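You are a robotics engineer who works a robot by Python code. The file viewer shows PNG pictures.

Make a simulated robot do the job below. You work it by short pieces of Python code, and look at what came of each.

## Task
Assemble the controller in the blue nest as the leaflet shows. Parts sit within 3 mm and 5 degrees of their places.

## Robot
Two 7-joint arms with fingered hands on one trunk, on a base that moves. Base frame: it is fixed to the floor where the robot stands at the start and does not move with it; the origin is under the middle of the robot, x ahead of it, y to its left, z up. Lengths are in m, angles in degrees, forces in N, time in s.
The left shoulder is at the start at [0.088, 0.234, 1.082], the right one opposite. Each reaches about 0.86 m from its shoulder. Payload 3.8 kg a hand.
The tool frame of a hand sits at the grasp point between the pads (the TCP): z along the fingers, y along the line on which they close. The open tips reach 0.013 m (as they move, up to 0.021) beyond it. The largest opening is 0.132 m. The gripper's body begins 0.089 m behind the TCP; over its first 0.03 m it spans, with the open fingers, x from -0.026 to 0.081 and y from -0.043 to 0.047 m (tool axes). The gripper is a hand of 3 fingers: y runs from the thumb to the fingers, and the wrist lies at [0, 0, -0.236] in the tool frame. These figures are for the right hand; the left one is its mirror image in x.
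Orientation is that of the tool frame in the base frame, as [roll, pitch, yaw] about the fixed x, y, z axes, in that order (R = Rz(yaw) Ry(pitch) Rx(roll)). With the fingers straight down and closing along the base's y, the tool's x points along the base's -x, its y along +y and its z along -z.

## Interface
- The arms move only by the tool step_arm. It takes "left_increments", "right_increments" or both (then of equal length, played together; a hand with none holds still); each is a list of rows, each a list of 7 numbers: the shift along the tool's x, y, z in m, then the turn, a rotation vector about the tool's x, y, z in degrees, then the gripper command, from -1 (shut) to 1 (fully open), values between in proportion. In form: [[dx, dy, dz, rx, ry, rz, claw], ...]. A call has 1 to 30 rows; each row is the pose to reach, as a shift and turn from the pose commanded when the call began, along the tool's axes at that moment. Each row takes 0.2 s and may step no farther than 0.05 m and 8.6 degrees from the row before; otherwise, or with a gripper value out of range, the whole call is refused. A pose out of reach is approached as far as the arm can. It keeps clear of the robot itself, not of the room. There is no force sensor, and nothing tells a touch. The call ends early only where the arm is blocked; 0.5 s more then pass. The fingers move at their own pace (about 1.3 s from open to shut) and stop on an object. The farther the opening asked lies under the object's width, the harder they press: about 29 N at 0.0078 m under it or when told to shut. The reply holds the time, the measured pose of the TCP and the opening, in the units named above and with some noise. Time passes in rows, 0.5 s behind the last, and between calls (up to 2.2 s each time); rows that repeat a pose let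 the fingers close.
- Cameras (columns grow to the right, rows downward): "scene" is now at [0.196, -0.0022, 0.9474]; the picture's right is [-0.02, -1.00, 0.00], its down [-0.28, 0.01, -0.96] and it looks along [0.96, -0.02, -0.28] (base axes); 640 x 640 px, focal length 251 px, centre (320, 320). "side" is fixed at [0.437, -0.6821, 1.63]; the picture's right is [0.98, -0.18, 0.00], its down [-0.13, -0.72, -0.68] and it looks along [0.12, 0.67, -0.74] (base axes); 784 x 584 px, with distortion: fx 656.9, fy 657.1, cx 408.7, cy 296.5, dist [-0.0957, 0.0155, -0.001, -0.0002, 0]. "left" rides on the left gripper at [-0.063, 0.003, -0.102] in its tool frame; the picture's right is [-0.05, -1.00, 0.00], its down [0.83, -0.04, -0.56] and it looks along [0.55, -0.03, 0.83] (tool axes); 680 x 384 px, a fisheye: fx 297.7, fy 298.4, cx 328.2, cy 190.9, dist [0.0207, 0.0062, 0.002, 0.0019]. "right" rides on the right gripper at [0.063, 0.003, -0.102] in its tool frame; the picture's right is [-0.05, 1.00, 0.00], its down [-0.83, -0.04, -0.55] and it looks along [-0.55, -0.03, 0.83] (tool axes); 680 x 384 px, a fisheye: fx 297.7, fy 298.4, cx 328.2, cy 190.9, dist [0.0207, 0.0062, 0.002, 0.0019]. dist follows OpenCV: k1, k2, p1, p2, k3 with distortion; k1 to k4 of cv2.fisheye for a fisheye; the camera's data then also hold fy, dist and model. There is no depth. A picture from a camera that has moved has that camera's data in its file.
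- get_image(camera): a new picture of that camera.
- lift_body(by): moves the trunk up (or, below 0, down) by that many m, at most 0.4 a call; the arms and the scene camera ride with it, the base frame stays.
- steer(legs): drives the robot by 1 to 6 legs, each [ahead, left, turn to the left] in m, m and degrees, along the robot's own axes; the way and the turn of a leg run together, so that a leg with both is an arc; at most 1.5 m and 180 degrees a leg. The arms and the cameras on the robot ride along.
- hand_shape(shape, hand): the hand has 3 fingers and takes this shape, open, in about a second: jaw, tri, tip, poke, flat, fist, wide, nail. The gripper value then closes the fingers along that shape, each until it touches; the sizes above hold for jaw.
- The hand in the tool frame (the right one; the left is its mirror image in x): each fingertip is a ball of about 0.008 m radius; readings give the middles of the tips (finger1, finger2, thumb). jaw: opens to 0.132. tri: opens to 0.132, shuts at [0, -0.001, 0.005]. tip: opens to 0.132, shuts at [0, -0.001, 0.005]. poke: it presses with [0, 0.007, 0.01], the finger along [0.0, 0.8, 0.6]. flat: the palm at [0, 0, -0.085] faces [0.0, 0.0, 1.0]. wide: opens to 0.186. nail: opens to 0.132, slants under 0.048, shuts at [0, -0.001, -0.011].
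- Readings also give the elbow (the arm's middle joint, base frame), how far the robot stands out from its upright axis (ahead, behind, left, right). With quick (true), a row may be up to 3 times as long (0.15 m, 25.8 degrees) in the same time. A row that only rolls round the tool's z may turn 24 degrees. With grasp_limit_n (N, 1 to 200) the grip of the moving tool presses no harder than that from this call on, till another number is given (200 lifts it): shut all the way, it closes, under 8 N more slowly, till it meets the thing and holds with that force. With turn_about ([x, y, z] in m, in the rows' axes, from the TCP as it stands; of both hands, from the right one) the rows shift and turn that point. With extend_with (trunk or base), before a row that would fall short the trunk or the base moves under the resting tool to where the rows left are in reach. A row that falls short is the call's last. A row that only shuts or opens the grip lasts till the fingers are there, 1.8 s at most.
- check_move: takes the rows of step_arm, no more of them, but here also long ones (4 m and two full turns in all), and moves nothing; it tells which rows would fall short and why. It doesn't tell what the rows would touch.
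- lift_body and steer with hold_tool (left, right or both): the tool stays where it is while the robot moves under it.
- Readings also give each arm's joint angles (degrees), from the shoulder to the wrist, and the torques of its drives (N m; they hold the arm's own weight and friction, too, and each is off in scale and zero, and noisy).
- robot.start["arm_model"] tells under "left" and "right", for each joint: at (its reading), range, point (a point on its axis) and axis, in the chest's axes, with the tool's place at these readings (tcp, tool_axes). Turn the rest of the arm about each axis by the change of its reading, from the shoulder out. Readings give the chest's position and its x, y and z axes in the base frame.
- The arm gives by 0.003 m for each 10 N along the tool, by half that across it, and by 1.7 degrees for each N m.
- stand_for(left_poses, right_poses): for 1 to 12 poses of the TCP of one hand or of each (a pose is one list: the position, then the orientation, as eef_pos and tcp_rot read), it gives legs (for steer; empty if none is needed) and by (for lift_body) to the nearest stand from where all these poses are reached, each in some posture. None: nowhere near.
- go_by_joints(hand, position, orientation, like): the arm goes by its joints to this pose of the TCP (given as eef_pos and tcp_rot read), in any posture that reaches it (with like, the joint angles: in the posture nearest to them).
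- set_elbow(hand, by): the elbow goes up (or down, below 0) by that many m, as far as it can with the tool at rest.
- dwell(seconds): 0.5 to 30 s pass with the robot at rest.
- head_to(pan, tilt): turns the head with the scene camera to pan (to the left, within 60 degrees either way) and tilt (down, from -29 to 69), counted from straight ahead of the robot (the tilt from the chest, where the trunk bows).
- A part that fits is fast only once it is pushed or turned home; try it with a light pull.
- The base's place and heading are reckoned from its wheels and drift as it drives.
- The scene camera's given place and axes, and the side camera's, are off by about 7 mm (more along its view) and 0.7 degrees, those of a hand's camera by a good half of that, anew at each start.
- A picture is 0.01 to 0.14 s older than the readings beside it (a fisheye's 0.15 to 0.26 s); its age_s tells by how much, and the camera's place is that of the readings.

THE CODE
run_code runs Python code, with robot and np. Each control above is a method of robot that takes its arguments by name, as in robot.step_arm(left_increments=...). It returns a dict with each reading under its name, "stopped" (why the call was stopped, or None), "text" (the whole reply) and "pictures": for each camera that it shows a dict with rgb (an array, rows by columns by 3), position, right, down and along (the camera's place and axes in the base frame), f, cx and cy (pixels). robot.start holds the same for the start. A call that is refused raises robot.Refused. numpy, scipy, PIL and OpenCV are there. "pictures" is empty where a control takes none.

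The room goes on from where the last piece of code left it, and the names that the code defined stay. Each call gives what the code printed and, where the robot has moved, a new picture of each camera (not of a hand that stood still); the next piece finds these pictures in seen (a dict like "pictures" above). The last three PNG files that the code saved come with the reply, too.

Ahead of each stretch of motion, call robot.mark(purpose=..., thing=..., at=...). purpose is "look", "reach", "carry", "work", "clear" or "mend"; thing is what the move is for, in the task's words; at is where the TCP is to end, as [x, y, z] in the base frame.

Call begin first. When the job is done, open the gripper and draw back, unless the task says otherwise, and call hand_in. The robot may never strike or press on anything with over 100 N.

Request:
begin()

```text
The code runs in /workdir/runs/start0.
time_s: 0.0
left_eef_pos: [0.5141, 0.1498, 0.9874]
left_tcp_rot: [179.9, 0.0, 180.0]
left_finger_gap: 0.132
left_shape: jaw
left_fingertips: [[-0.0126, 0.0734, 0.0041], [0.012, 0.074, 0.0049], [-0.0001, -0.0754, 0.0042]]
left_joint angles: [115.9, 61.4, -61.4, 96.6, -78.6, 104.8, -26.1]
left_joint torques: [15.63, 3.41, 4.41, -0.76, -0.07, -0.11, -0.01]
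left_elbow: [0.3643, 0.3919, 1.1438]
right_eef_pos: [0.2991, -0.2215, 1.1802]
right_tcp_rot: [-179.9, 0.1, 180.0]
right_finger_gap: 0.132
right_shape: jaw
right_fingertips: [[0.0122, 0.0738, 0.0056], [-0.0119, 0.0741, 0.0044], [0.0003, -0.0746, 0.0039]]
right_joint angles: [36.2, 145.8, 31.8, 106.0, -25.4, 100.8, 135.8]
right_joint torques: [4.05, 5.33, 2.54, -4.87, 0.0, -0.02, 0.02]
right_elbow: [0.0918, -0.4193, 1.3328]
trunk travel left (down, up): [-0.375, 0.107]
robot x, y, heading: [0.0029, 0.0011, 0.2]
stands out: [0.602, 0.28, 0.465, 0.497]
chest position: [0.0419, 0.0007, 1.0739]
chest axes: [[0.8929, 0.0, -0.4503], [0.0, 1.0, 0.0], [0.4503, 0.0, 0.8929]]
head pan, tilt: [-1.2, 16.4]
at 0 s; pictures: scene, right, left, side
```

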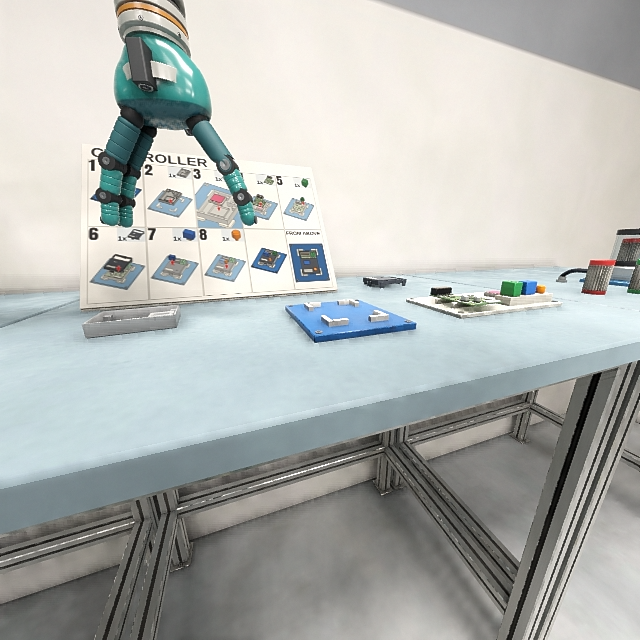

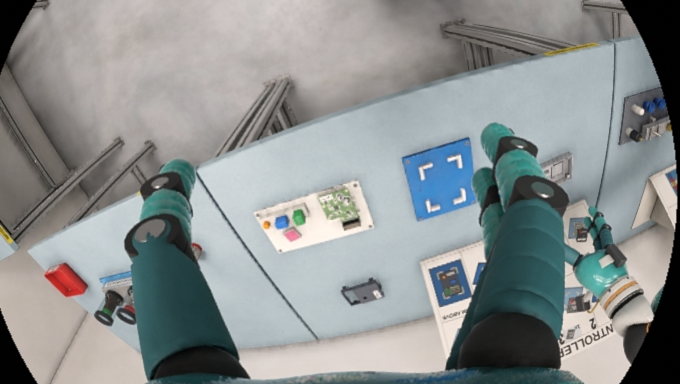

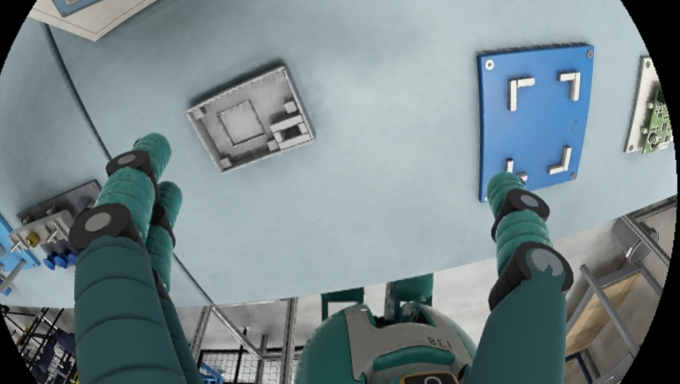

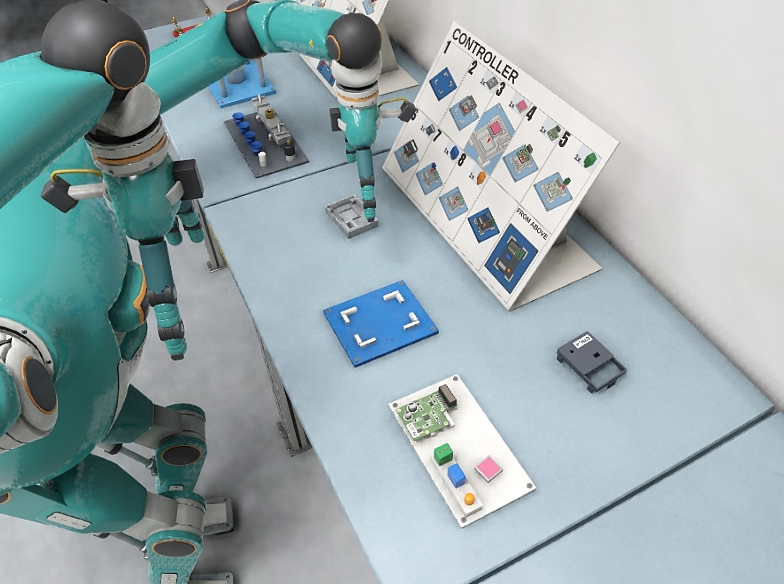

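```python
from PIL import Image
import cv2, json
P=robot.start['pictures']
for k,v in P.items():
    print(k,{a:(b if a!='rgb' else b.shape) for a,b in v.items()})
print(robot.start.keys())
def crop(img,box,s,name):
    im=Image.fromarray(img).crop(box)
    im=im.resize((int(im.width*s),int(im.height*s)),Image.BICUBIC); im.save(name)
crop(P['scene']['rgb'],(70,130,350,320),4.5,'a.png')
crop(P['side']['rgb'],(370,10,630,320),4,'b.png')
crop(P['side']['rgb'],(300,260,650,550),3.5,'c.png')
print(robot.start['arm_model'])
```

```text
scene {'position': array([ 0.196 , -0.0022,  0.9474]), 'right': array([-0.0218, -0.9998,  0.    ]), 'down': array([-0.283 ,  0.0062, -0.9591]), 'along': array([ 0.9589, -0.0209, -0.2831]), 'f': 250.7, 'cx': 320.0, 'cy': 320.0, 'age_s': 0.045, 'rgb': (640, 640, 3)}
right {'position': array([ 0.236 , -0.2174,  1.2831]), 'right': array([5.220e-02, 9.986e-01, 2.000e-04]), 'down': array([ 0.8298, -0.0435,  0.5563]), 'along': array([ 0.5556, -0.0289, -0.8309]), 'f': 297.7, 'cx': 328.2, 'cy': 190.9, 'fy': 298.4, 'dist': array([0.0207, 0.0062, 0.002 , 0.0019]), 'model': 'fisheye', 'age_s': 0.226, 'rgb': (384, 680, 3)}
left {'position': array([0.5759, 0.1531, 1.0903]), 'right': array([ 5.240e-02, -9.986e-01,  3.000e-04]), 'down': array([-0.8304, -0.0435,  0.5554]), 'along': array([-0.5546, -0.0293, -0.8316]), 'f': 297.7, 'cx': 328.2, 'cy': 190.9, 'fy': 298.4, 'dist': array([0.0207, 0.0062, 0.002 , 0.0019]), 'model': 'fisheye', 'age_s': 0.197, 'rgb': (384, 680, 3)}
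side {'position': array([ 0.437 , -0.6821,  1.63  ]), 'right': array([ 0.9844, -0.1758,  0.    ]), 'down': array([-0.1294, -0.7246, -0.6769]), 'along': array([ 0.119 ,  0.6664, -0.7361]), 'f': 656.9, 'cx': 408.7, 'cy': 296.5, 'fy': 657.1, 'dist': array([-0.0957,  0.0155, -0.001 , -0.0002,  0.    ]), 'model': 'radial', 'age_s': 0.021, 'rgb': (584, 784, 3)}
dict_keys(['stopped', 'text', 'time_s', 'left_eef_pos', 'left_tcp_rot', 'left_finger_gap', 'left_shape', 'left_fingertips', 'left_joint angles', 'left_joint torques', 'left_elbow', 'right_eef_pos', 'right_tcp_rot', 'right_finger_gap', 'right_shape', 'right_fingertips', 'right_joint angles', 'right_joint torques', 'right_elbow', 'trunk travel left (down, up)', 'robot x, y, heading', 'stands out', 'chest position', 'chest axes', 'head pan, tilt', 'pictures', 'arm_model'])
{'left': {'at': [115.92, 61.36, -61.39, 96.58, -78.59, 104.79, -26.1], 'range': [[-66.0, 170.0], [-23.0, 147.0], [-147.0, 147.0], [2.0, 144.0], [-164.0, 164.0], [-115.0, 115.0], [-172.0, 172.0]], 'point': [[0.02, 0.1739, 0.0], [0.0383, 0.2342, 0.028], [0.1007, 0.2897, 0.0769], [0.2564, 0.3951, 0.2052], [0.3017, 0.3265, 0.2616], [0.3553, 0.1509, 0.3466], [0.3801, 0.1508, 0.2974]], 'axis': [[0.0, -0.9553, -0.2955], [-0.437, -0.2658, 0.8593], [-0.6451, -0.5731, -0.5054], [0.6838, -0.1378, -0.7165], [-0.2648, 0.8682, -0.4197], [0.8018, 0.4401, 0.4044], [-0.4504, 0.0002, 0.8928]], 'slides': [False, False, False, False, False, False, False], 'tcp': [0.4618, 0.1508, 0.1355], 'tool_axes': [[-0.8928, -0.0001, -0.4504], [0.0, 1.0, -0.0002], [0.4504, -0.0002, -0.8928]]}, 'right': {'at': [36.22, 145.78, 31.8, 106.03, -25.35, 100.79, 135.82], 'range': [[-66.0, 170.0], [-23.0, 147.0], [-147.0, 147.0], [2.0, 144.0], [-164.0, 164.0], [-115.0, 115.0], [-172.0, 172.0]], 'point':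 [[0.02, -0.1739, 0.0], [0.0321, -0.2418, 0.0038], [-0.0036, -0.2996, 0.0726], [-0.0737, -0.4179, 0.2539], [-0.0304, -0.3633, 0.3253], [0.0762, -0.2209, 0.4217], [0.101, -0.2209, 0.3726]], 'axis': [[0.0, -0.9553, 0.2955], [-0.8067, -0.1746, -0.5645], [-0.3686, -0.5979, 0.7118], [-0.8176, 0.5728, 0.0578], [0.5268, 0.7039, 0.4764], [-0.6395, 0.6975, -0.3234], [0.4514, 0.0001, -0.8923]], 'slides': [False, False, False, False, False, False, False], 'tcp': [0.1829, -0.2208, 0.2108], 'tool_axes': [[-0.8923, 0.0007, -0.4514], [0.0006, 1.0, 0.0004], [0.4514, 0.0001, -0.8923]]}}
at 0 s; pictures: a.png, b.png, c.png
```

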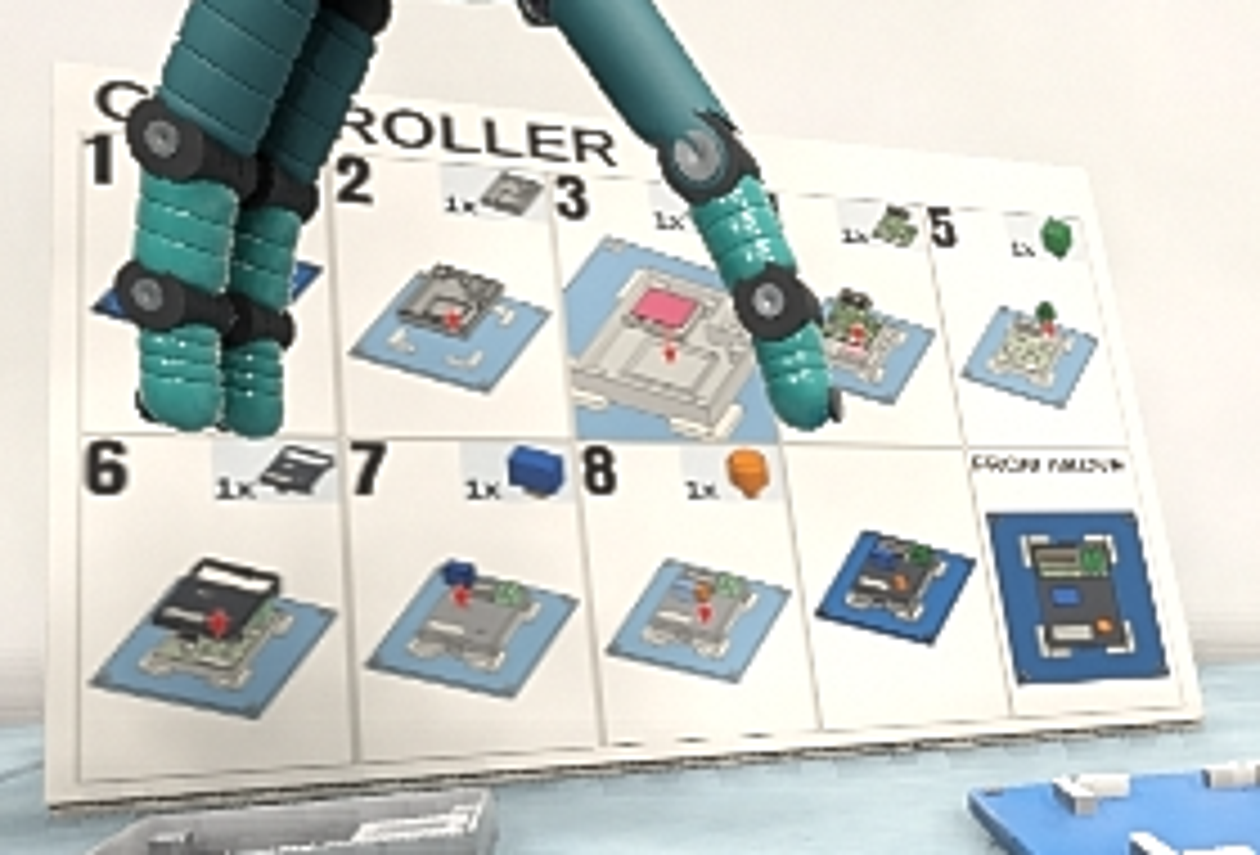

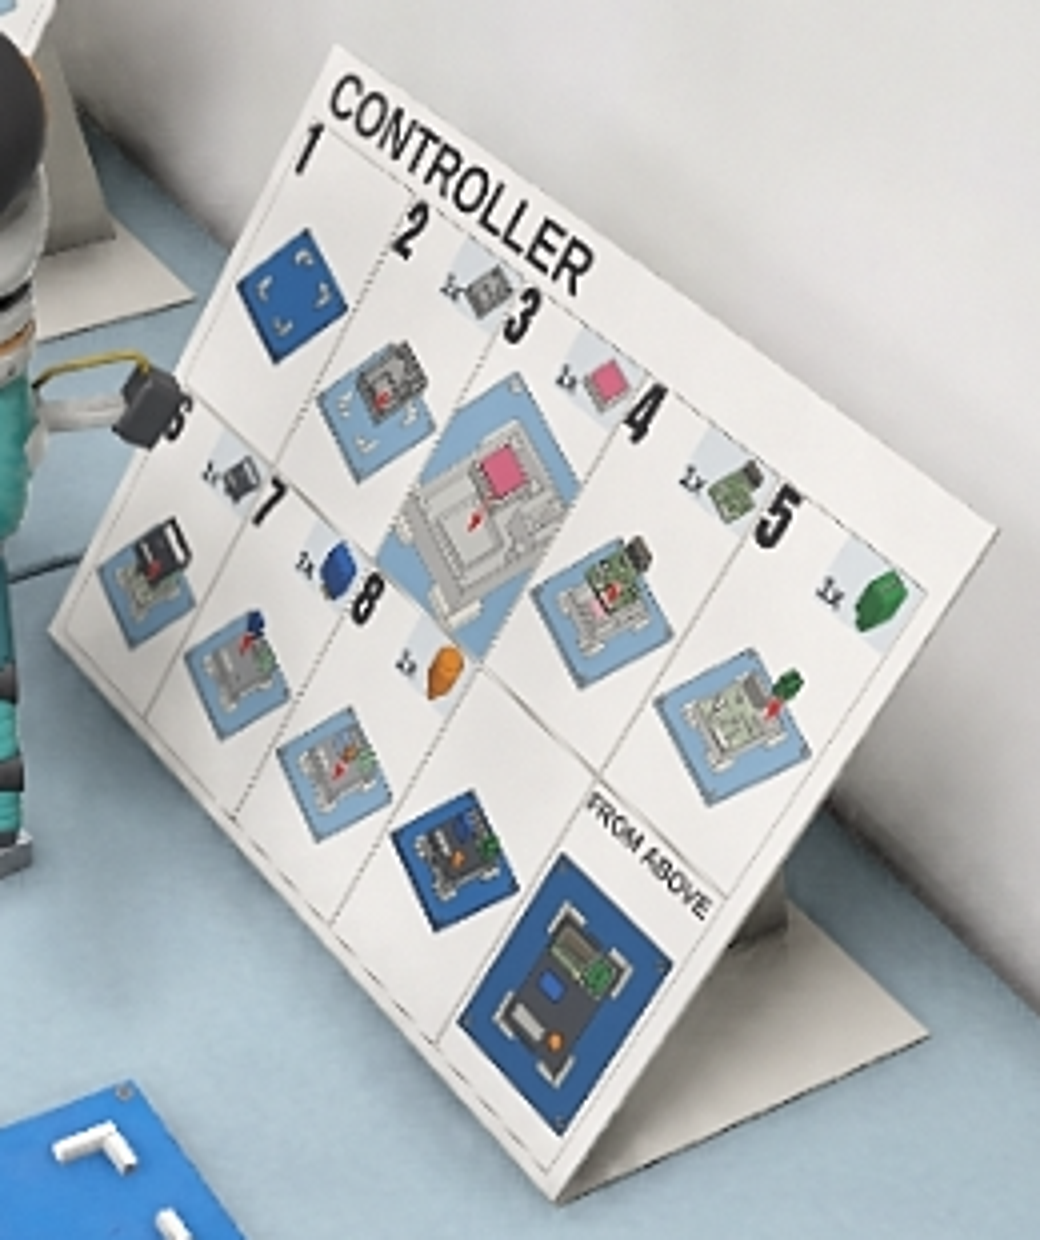

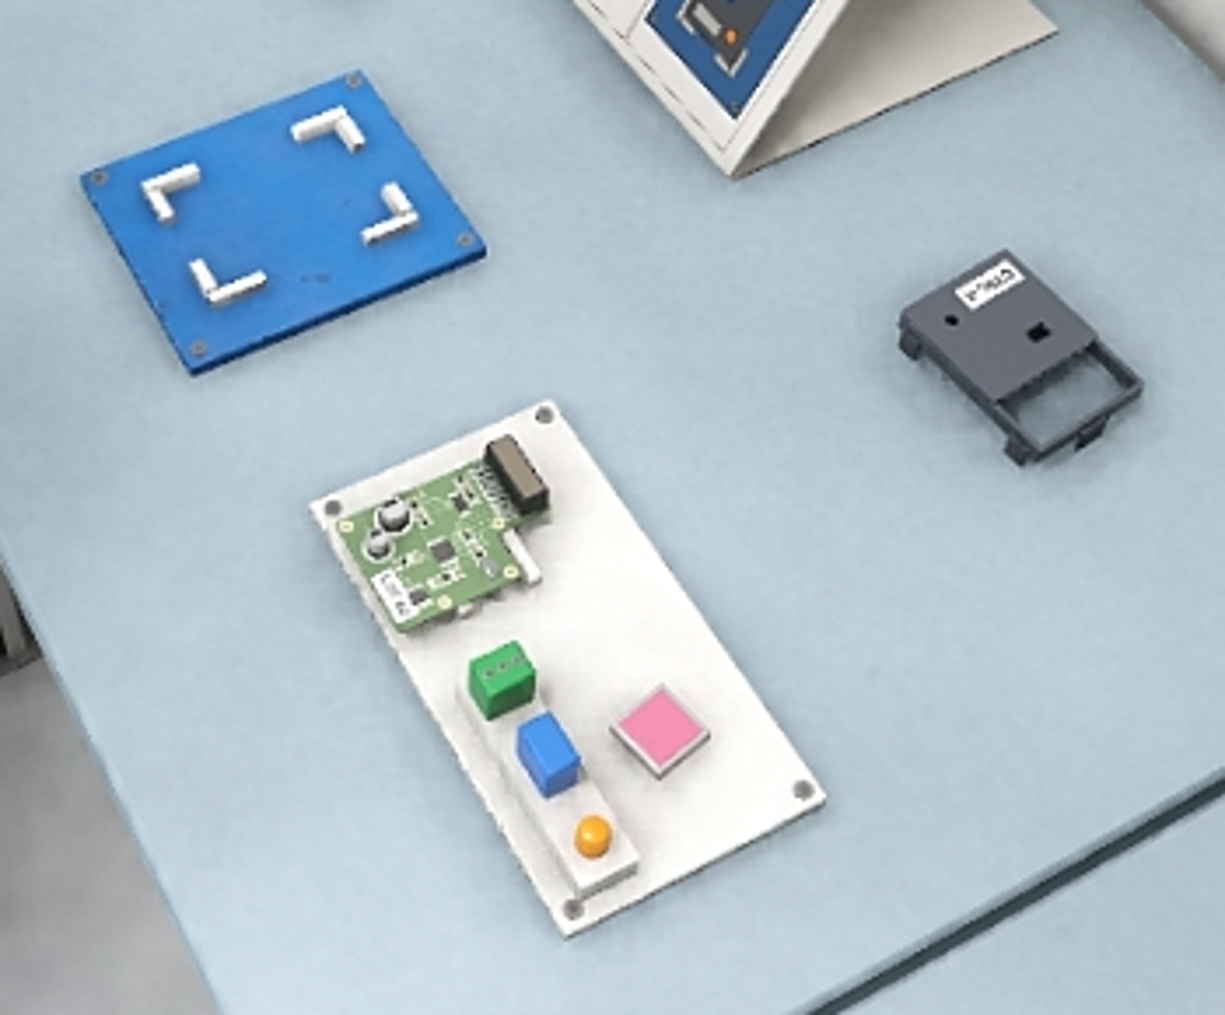

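```python
from scipy.spatial.transform import Rotation as Rot
from scipy.optimize import least_squares
def Rc(c):
    R=np.array([c['right'],c['down'],c['along']],float).T
    u,s,vt=np.linalg.svd(R); return u@vt
def proj(c,X):
    X=np.atleast_2d(np.array(X,float)); p=(X-c['position'])@Rc(c)
    fx=c['f']; fy=c.get('fy',fx); m=c.get('model')
    if m=='fisheye':
        r=np.hypot(p[:,0],p[:,1])+1e-12; th=np.arctan2(r,p[:,2]); k=c['dist']
        td=th*(1+k[0]*th**2+k[1]*th**4+k[2]*th**6+k[3]*th**8)
        x=p[:,0]/r*td; y=p[:,1]/r*td
    else:
        x=p[:,0]/p[:,2]; y=p[:,1]/p[:,2]
        if m=='radial':
            k1,k2,p1,p2,k3=c['dist']; r2=x*x+y*y; g=1+k1*r2+k2*r2**2+k3*r2**3
            x,y=x*g+2*p1*x*y+p2*(r2+2*x*x), y*g+p1*(r2+2*y*y)+2*p2*x*y
    return np.c_[fx*x+c['cx'],fy*y+c['cy']]
def ray(c,uv):
    uv=np.atleast_2d(np.array(uv,float)); fx=c['f']; fy=c.get('fy',fx); m=c.get('model')
    x=(uv[:,0]-c['cx'])/fx; y=(uv[:,1]-c['cy'])/fy
    if m=='fisheye':
        td=np.hypot(x,y)+1e-12; th=td.copy(); k=c['dist']
        for i in range(20): th=td/(1+k[0]*th**2+k[1]*th**4+k[2]*th**6+k[3]*th**8)
        d=np.c_[x/td*np.sin(th),y/td*np.sin(th),np.cos(th)]
    else:
        if m=='radial':
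            k1,k2,p1,p2,k3=c['dist']; x0,y0=x.copy(),y.copy()
            for i in range(20):
                r2=x*x+y*y; g=1+k1*r2+k2*r2**2+k3*r2**3
                x,y=(x0-2*p1*x*y-p2*(r2+2*x*x))/g,(y0-p1*(r2+2*y*y)-2*p2*x*y)/g
        d=np.c_[x,y,np.ones_like(x)]
    d=d@Rc(c).T; return d/np.linalg.norm(d,axis=1)[:,None]
def onz(c,uv,z):
    d=ray(c,uv); t=(z-c['position'][2])/d[:,2]; return c['position']+d*t[:,None]
def tri(obs):
    A=np.zeros((3,3)); b=np.zeros(3)
    for c,uv in obs:
        d=ray(c,uv)[0]; M=np.eye(3)-np.outer(d,d); A+=M; b+=M@c['position']
    X=np.linalg.solve(A,b); return X,[np.round(proj(c,X)[0]-uv,1) for c,uv in obs]
def getim(cam):
    r=robot.get_image(camera=cam)
    return r
r=getim('side'); print(r.keys(), r['text'], r['pictures'].keys())
def avg(cam,n=8):
    ims=[robot.get_image(camera=cam)['pictures'][cam] for i in range(n)]
    c=dict(ims[-1]); c['rgb']=np.clip(np.mean([i['rgb'].astype(float) for i in ims],0)+.5,0,255).astype(np.uint8)
    for k in ['position','right','down','along']: c[k]=np.mean([i[k] for i in ims],0)
    return c
S0={k:avg(k,8) for k in ['side','scene','left','right']}
from PIL import ImageDraw
def crop(c,box,s,name,grid=10,pts=None):
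    img=c['rgb'] if isinstance(c,dict) else c
    im=Image.fromarray(img).crop(box)
    im=im.resize((int(im.width*s),int(im.height*s)),Image.LANCZOS)
    d=ImageDraw.Draw(im)
    if grid:
        for u in range((box[0]//grid+1)*grid,box[2],grid):
            x=(u-box[0]+.5)*s; d.line([(x,0),(x,8)],fill='red'); d.text((x-8,9),str(u),fill='red')
        for v in range((box[1]//grid+1)*grid,box[3],grid):
            y=(v-box[1]+.5)*s; d.line([(0,y),(8,y)],fill='red'); d.text((9,y-5),str(v),fill='red')
    if pts is not None:
        for u,v in pts:
            x=(u-box[0]+.5)*s;y=(v-box[1]+.5)*s; d.line([(x-4,y),(x+4,y)],fill='red'); d.line([(x,y-4),(x,y+4)],fill='red')
    im.save(name)
crop(S0['left'],(170,40,340,190),7,'a.png')
crop(S0['left'],(460,30,680,220),5.5,'b.png')
crop(S0['right'],(240,120,500,320),5,'c.png')
```

```text
dict_keys(['stopped', 'text', 'taken', 'pictures']) taken dict_keys(['side'])
at 0 s; pictures: a.png, b.png, c.png
```

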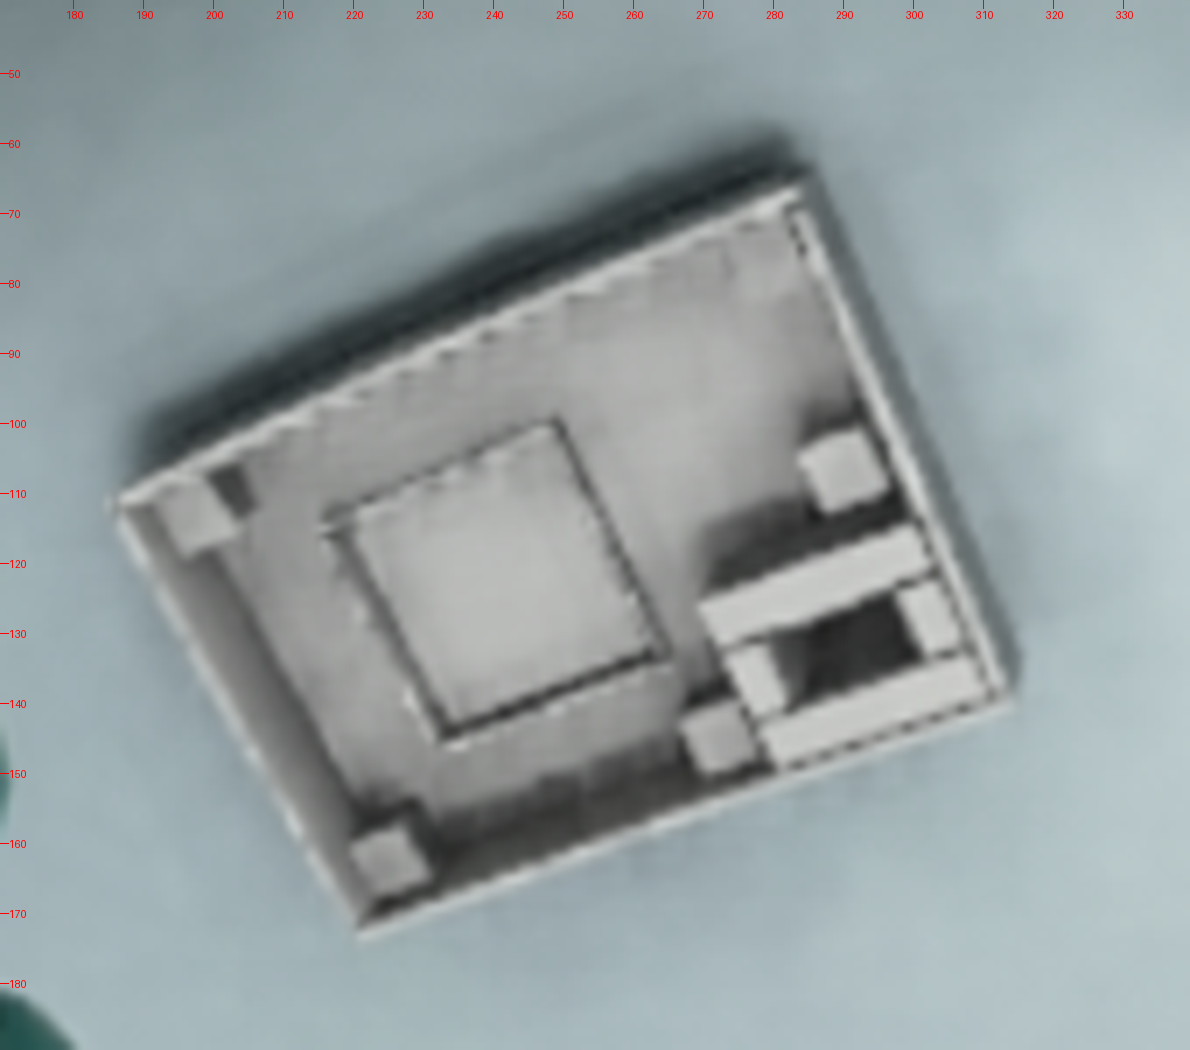

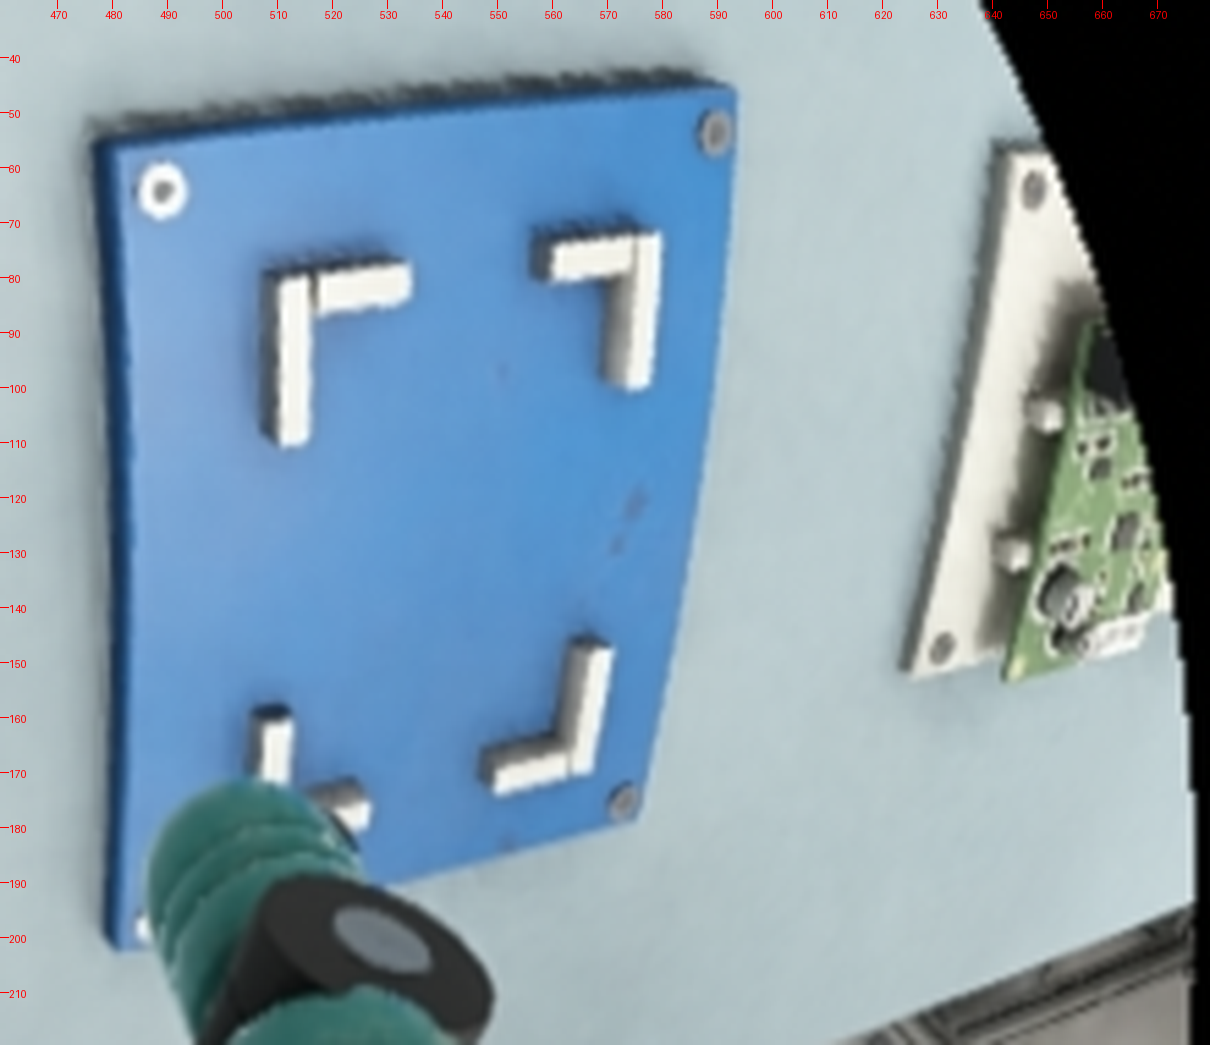

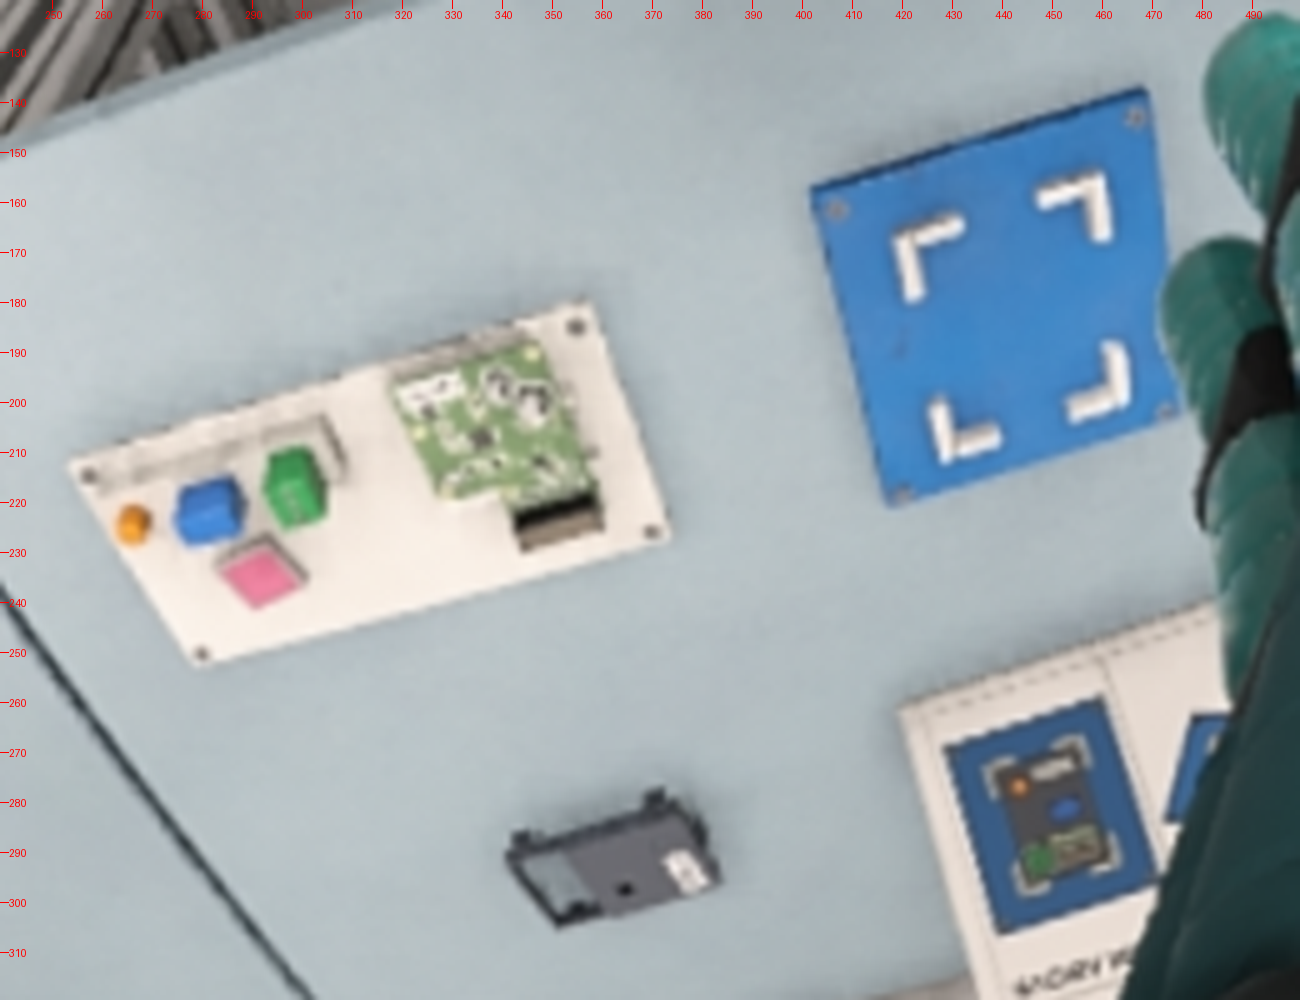

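```python
crop(S0['side'],(310,265,450,380),9,'a.png')
crop(S0['side'],(380,365,545,535),7,'b.png')
crop(S0['scene'],(275,265,575,350),5,'c.png')
```

```text
at 0 s; pictures: a.png, b.png, c.png
```

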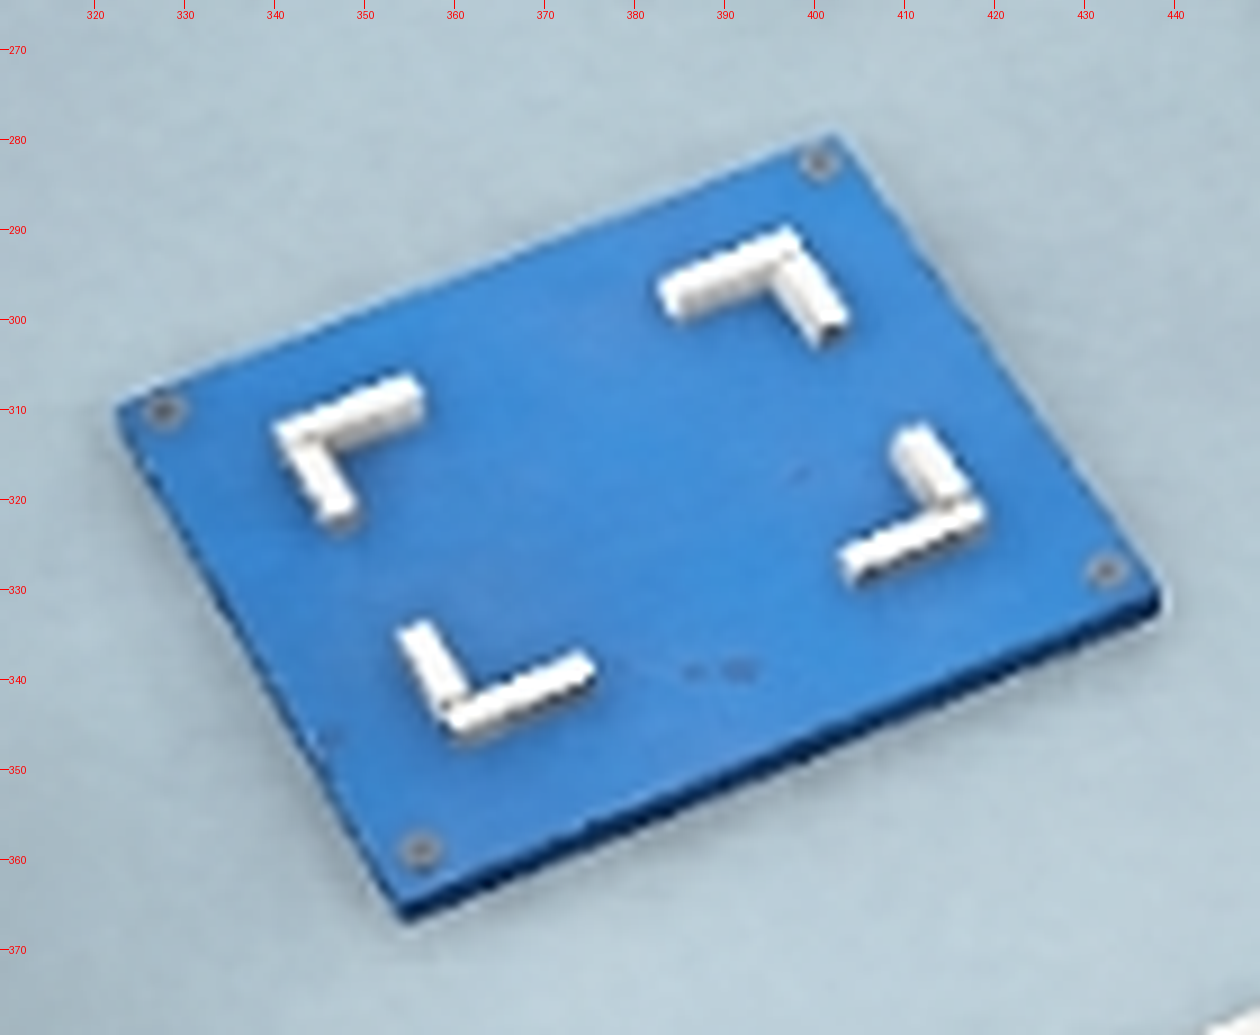

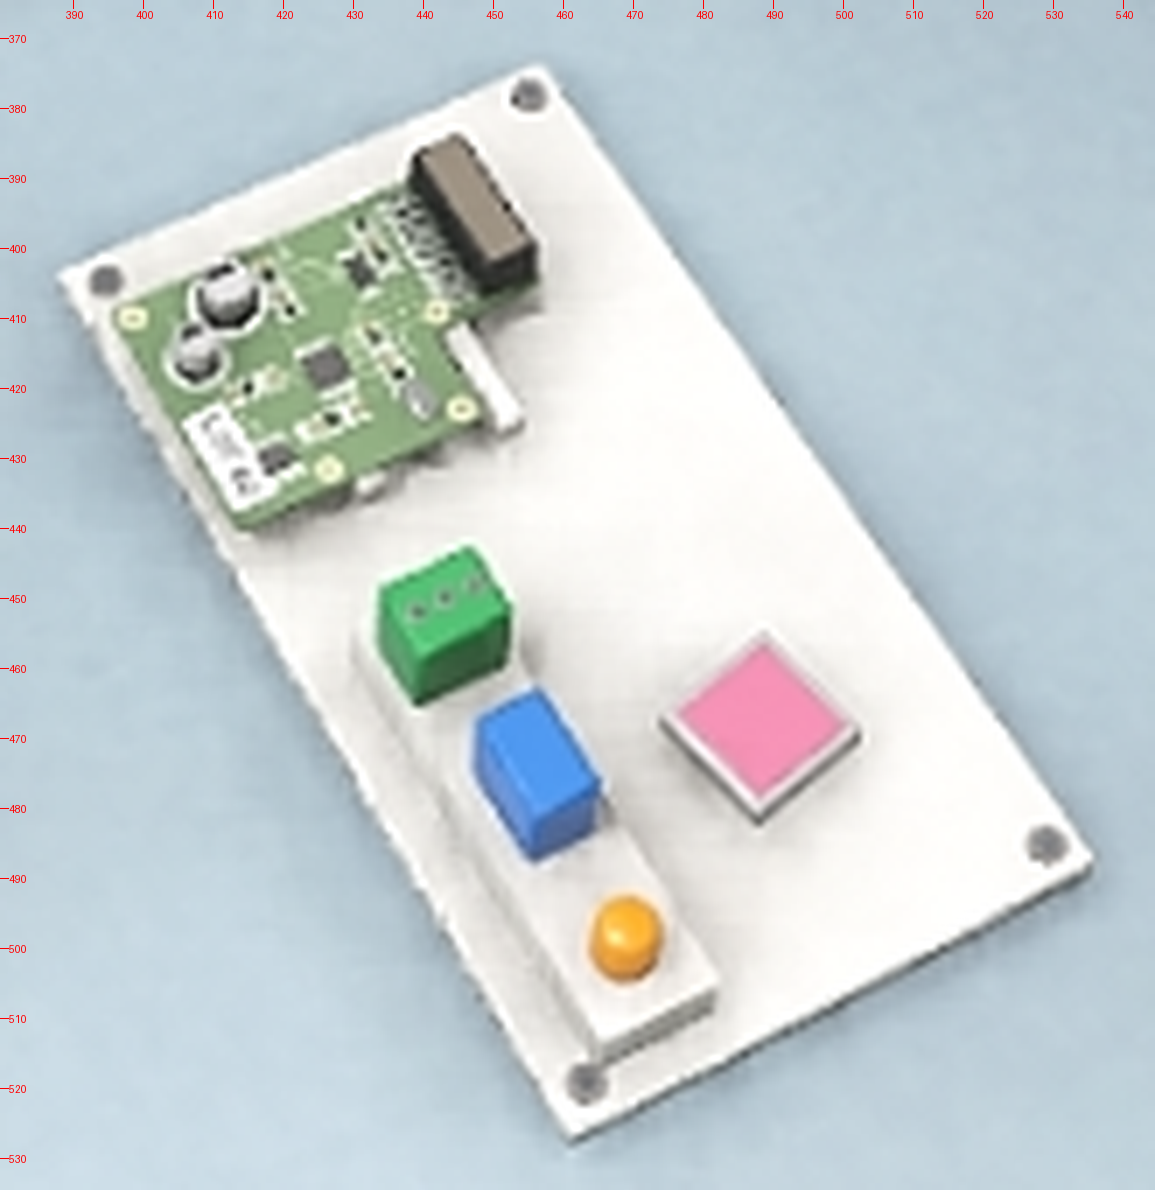

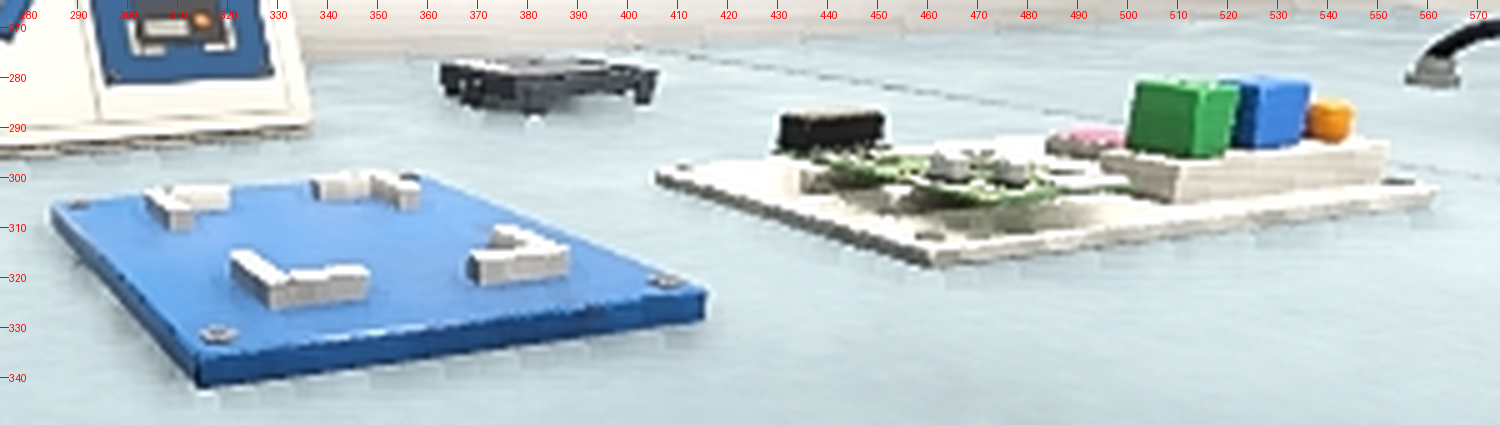

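```python
crop(S0['side'],(315,185,390,245),14,'a.png',5)
crop(S0['side'],(545,320,635,400),12,'b.png',5)
crop(S0['scene'],(70,295,190,345),10,'c.png')
```

```text
at 0 s; pictures: a.png, b.png, c.png
```

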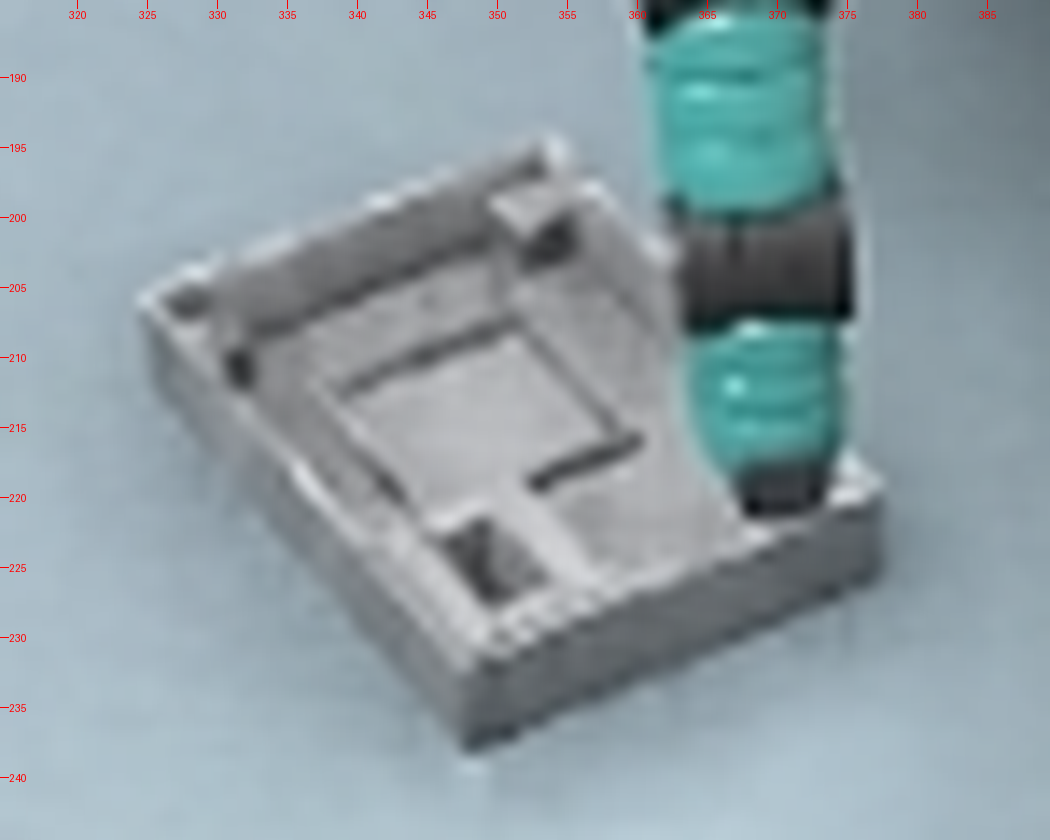

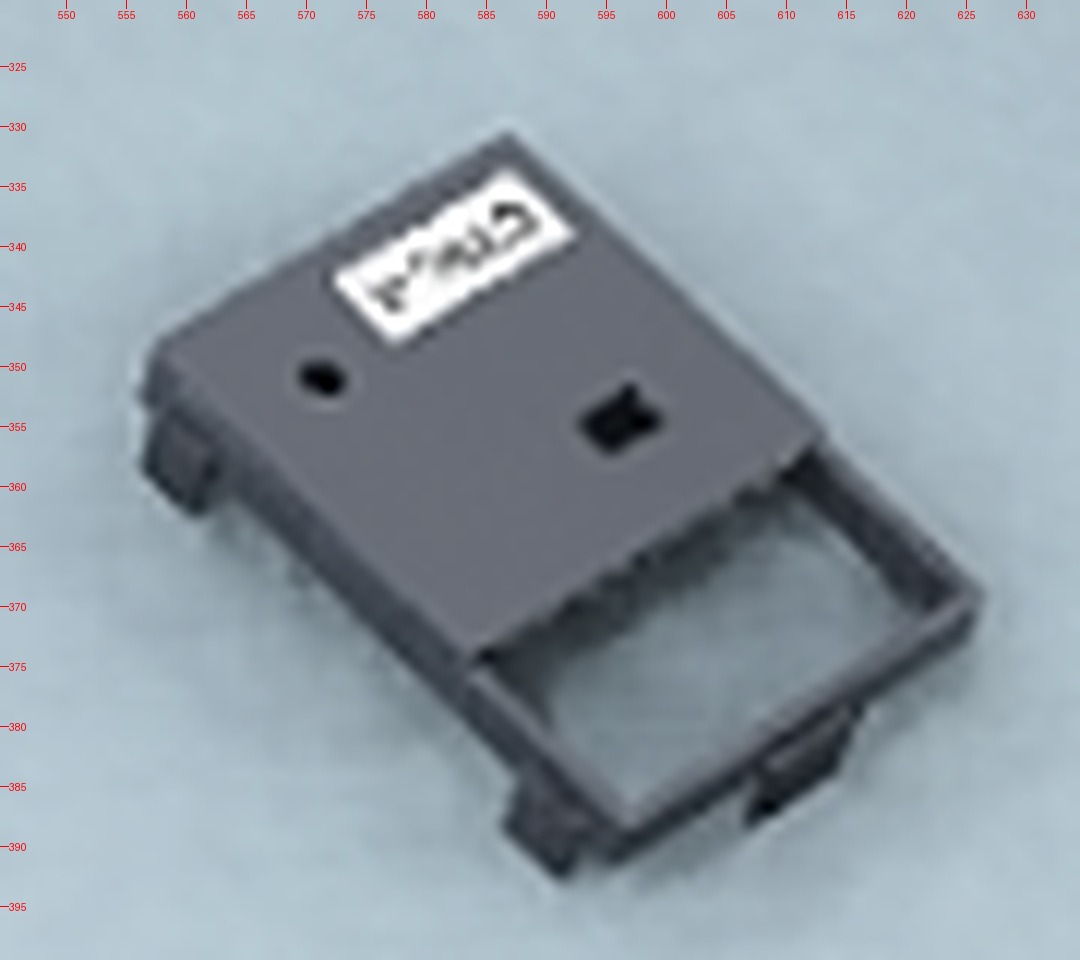

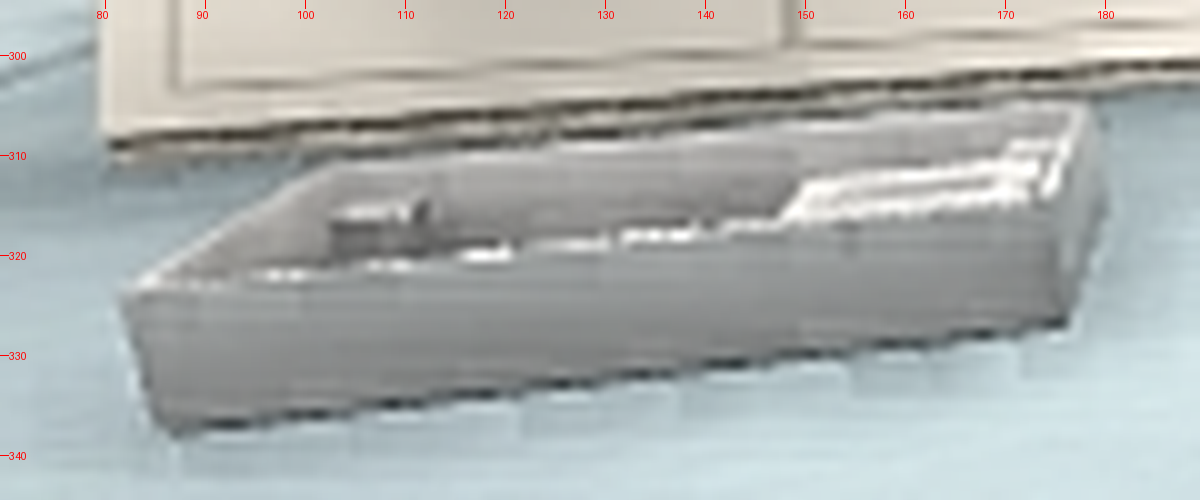

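```python
np.set_printoptions(precision=4,suppress=True,linewidth=160)
IM={}  # id -> (camname, pic)
for k in S0: IM[k+'0']=(k,S0[k])
CORR={k:np.zeros(6) for k in ['side','scene','left','right']}
def corr(c,d):
    R=Rc(c); c2=dict(c); c2['position']=c['position']+R@d[:3]
    R2=R@Rot.from_rotvec(d[3:]).as_matrix()
    c2['right'],c2['down'],c2['along']=R2.T; return c2
def C(i): return corr(IM[i][1],CORR[IM[i][0]])
OBS={
'NFL':{'side0':(400.5,282.5),'left0':(489,64.2),'right0':(472.5,201.8),'scene0':(290,305.5)},
'NFR':{'side0':(432.3,328),'left0':(589.5,53.6),'right0':(420,218),'scene0':(356,300)},
'NNR':{'side0':(356.3,359),'left0':(572.7,175.3),'right0':(406.7,161.5),'scene0':(407.5,320.8)},
'NNL':{'side0':(327.7,310.2),'right0':(466.3,143),'scene0':(317.8,331.3)},
'TFL':{'side0':(455,378.2),'left0':(647.3,64),'right0':(369.8,225.9),'scene0':(411,298)},
'TNL':{'side0':(394.5,404.6),'left0':(630.8,147.5),'right0':(354.7,185),'scene0':(460,311.7)},
'TFR':{'side0':(529,485.2),'right0':(279.8,250.3)},
'TNR':{'side0':(463.2,519.2),'right0':(257.4,214.5),'scene0':(554,301)},
'HFL':{'left0':(185.3,111.5),'side0':(354,194.5),'scene0':(102.5,310.5)},
'HFR':{'left0':(284.5,65.3),'side0':(377.5,219),'scene0':(178.5,304.3)},
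'HNR':{'left0':(313.5,140),'side0':(348.3,232),'scene0':(175,315.3)},
'HNL':{'left0':(220.5,174),'side0':(324.3,205.7),'scene0':(81.7,323.7)},
'LFL':{'side0':(586.8,330.3),'right0':(383.6,296),'scene0':(362.3,277)},
'LNR':{'side0':(596.3,388.5),'right0':(340.6,290.5),'scene0':(406,278.3)},
'LFR':{'side0':(626.5,368.7),'right0':(351,305)},
'Lsq':{'side0':(596.2,354.5),'right0':(364.6,297.3)},
'leafR':{'side0':(509.5,310),'right0':(419,261.5),'scene0':(336.5,290)},
}
PT={}
LEVEL=[['NFL','NFR','NNR','NNL'],['TFL','TNL','TFR','TNR'],['HFL','HFR','HNR','HNL'],['LFL','LNR','LFR','Lsq']]
EXTRA=[]
def BA(verbose=True):
    names=list(OBS); cams=list(CORR)
    x0=np.r_[np.concatenate([CORR[k] for k in cams]),np.concatenate([tri([(C(i),uv) for i,uv in OBS[n].items()])[0] for n in names])]
    sig={'side':(.005,.012),'scene':(.005,.012),'left':(.003,.007),'right':(.003,.007)}
    def res(x,show=False):
        cd={k:x[6*j:6*j+6] for j,k in enumerate(cams)}; X=dict(zip(names,x[6*len(cams):].reshape(-1,3)))
        cc={i:corr(IM[i][1],cd[IM[i][0]]) for i in IM}
        r=[]
        for k in cams: r+=list(cd[k][:3]/np.array([1,1,1.5])/sig[k][0])+list(cd[k][3:]/sig[k][1]*1.3)
        for n in names:
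            e={i:proj(cc[i],X[n])[0]-uv for i,uv in OBS[n].items()}
            for v in e.values(): r+=list(v/.5)
            if show: print(n,X[n],{i:list(np.round(v,1)) for i,v in e.items()})
        for g in LEVEL:
            z=np.array([X[n][2] for n in g]); r+=list((z-z.mean())/.0002)
        for f in EXTRA: r+=list(f(cc,X,cd))
        return np.array(r)
    s=least_squares(res,x0,loss='soft_l1',f_scale=2,x_scale=.001)
    for j,k in enumerate(cams): CORR[k]=s.x[6*j:6*j+6]; print(k,CORR[k][:3]*1000,np.degrees(CORR[k][3:]))
    PT.update(dict(zip(names,s.x[6*len(cams):].reshape(-1,3))))
    res(s.x,verbose); print('cost',s.cost)
np.set_printoptions(legacy='1.25')
BA()
```

```text
side [ 1.5087 -2.7598  4.233 ] [-0.317  -0.1529 -0.0082]
scene [-1.323  -4.6431 -0.6115] [0.1787 0.3439 0.5845]
left [-0.5489 -1.3888 11.1889] [-0.1571  0.0453  0.2139]
right [-2.1595  0.6668 -3.912 ] [-0.1269 -0.08   -0.1848]
NFL [0.5499 0.0321 0.8719] {'side0': [-0.1, 0.2], 'left0': [-0.1, -0.1], 'right0': [-0.0, -0.2], 'scene0': [0.0, -0.3]}
NFR [ 0.5814 -0.0684  0.8719] {'side0': [0.1, 0.1], 'left0': [-0.2, 0.1], 'right0': [-0.2, 0.0], 'scene0': [-0.0, -0.3]}
NNR [ 0.4623 -0.1058  0.8719] {'side0': [-0.1, 0.1], 'left0': [0.2, 0.1], 'right0': [-0.2, 0.1], 'scene0': [-0.3, 0.0]}
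NNL [ 0.4307 -0.0054  0.8719] {'side0': [-0.0, -0.1], 'right0': [0.2, 0.2], 'scene0': [0.2, 0.3]}
TFL [ 0.5954 -0.1617  0.8703] {'side0': [0.2, -0.3], 'left0': [-0.1, 0.1], 'right0': [0.0, -0.0], 'scene0': [0.3, 0.2]}
TNL [ 0.5044 -0.1902  0.8702] {'side0': [0.0, -0.2], 'left0': [0.1, 0.1], 'right0': [-0.1, 0.0], 'scene0': [-0.0, 0.0]}
TFR [ 0.6506 -0.3381  0.8703] {'side0': [0.2, -0.0], 'right0': [0.1, -0.4]}
TNR [ 0.5594 -0.3665  0.8703] {'side0': [-0.1, 0.0], 'right0': [-0.2, 0.0], 'scene0': [-0.2, -0.0]}
HFL [0.5023 0.2567 0.8789] {'left0': [0.1, -0.2], 'side0': [-0.3, -0.1], 'scene0': [-0.0, 0.5]}
HFR [0.5349 0.1805 0.8788] {'left0': [-0.5, 0.2], 'side0': [0.1, 0.7], 'scene0': [0.7, -0.0]}
HNR [0.4805 0.1588 0.8787] {'left0': [0.5, -0.3], 'side0': [-0.6, -0.2], 'scene0': [-0.7, -0.9]}
HNL [0.4479 0.2348 0.8788] {'left0': [0.0, 0.1], 'side0': [0.4, -0.1], 'scene0': [-0.0, 0.1]}
LFL [ 0.8042 -0.1207  0.8802] {'side0': [0.1, 0.4], 'right0': [0.3, -0.1], 'scene0': [-0.2, 0.4]}
LNR [ 0.7808 -0.2205  0.8801] {'side0': [-0.3, -0.3], 'right0': [-0.1, 1.6], 'scene0': [0.5, -0.1]}
LFR [ 0.8356 -0.197   0.8801] {'side0': [-0.1, -0.0], 'right0': [-0.1, 0.3]}
Lsq [ 0.8023 -0.1653  0.8802] {'side0': [0.2, 0.0], 'right0': [0.2, -0.7]}
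leafR [ 0.7067 -0.0498  0.8668] {'side0': [0.1, -0.0], 'right0': [0.1, -0.1], 'scene0': [0.1, -0.0]}
cost 22.22455888804864
at 0 s; pictures: none, as the robot has not moved
```

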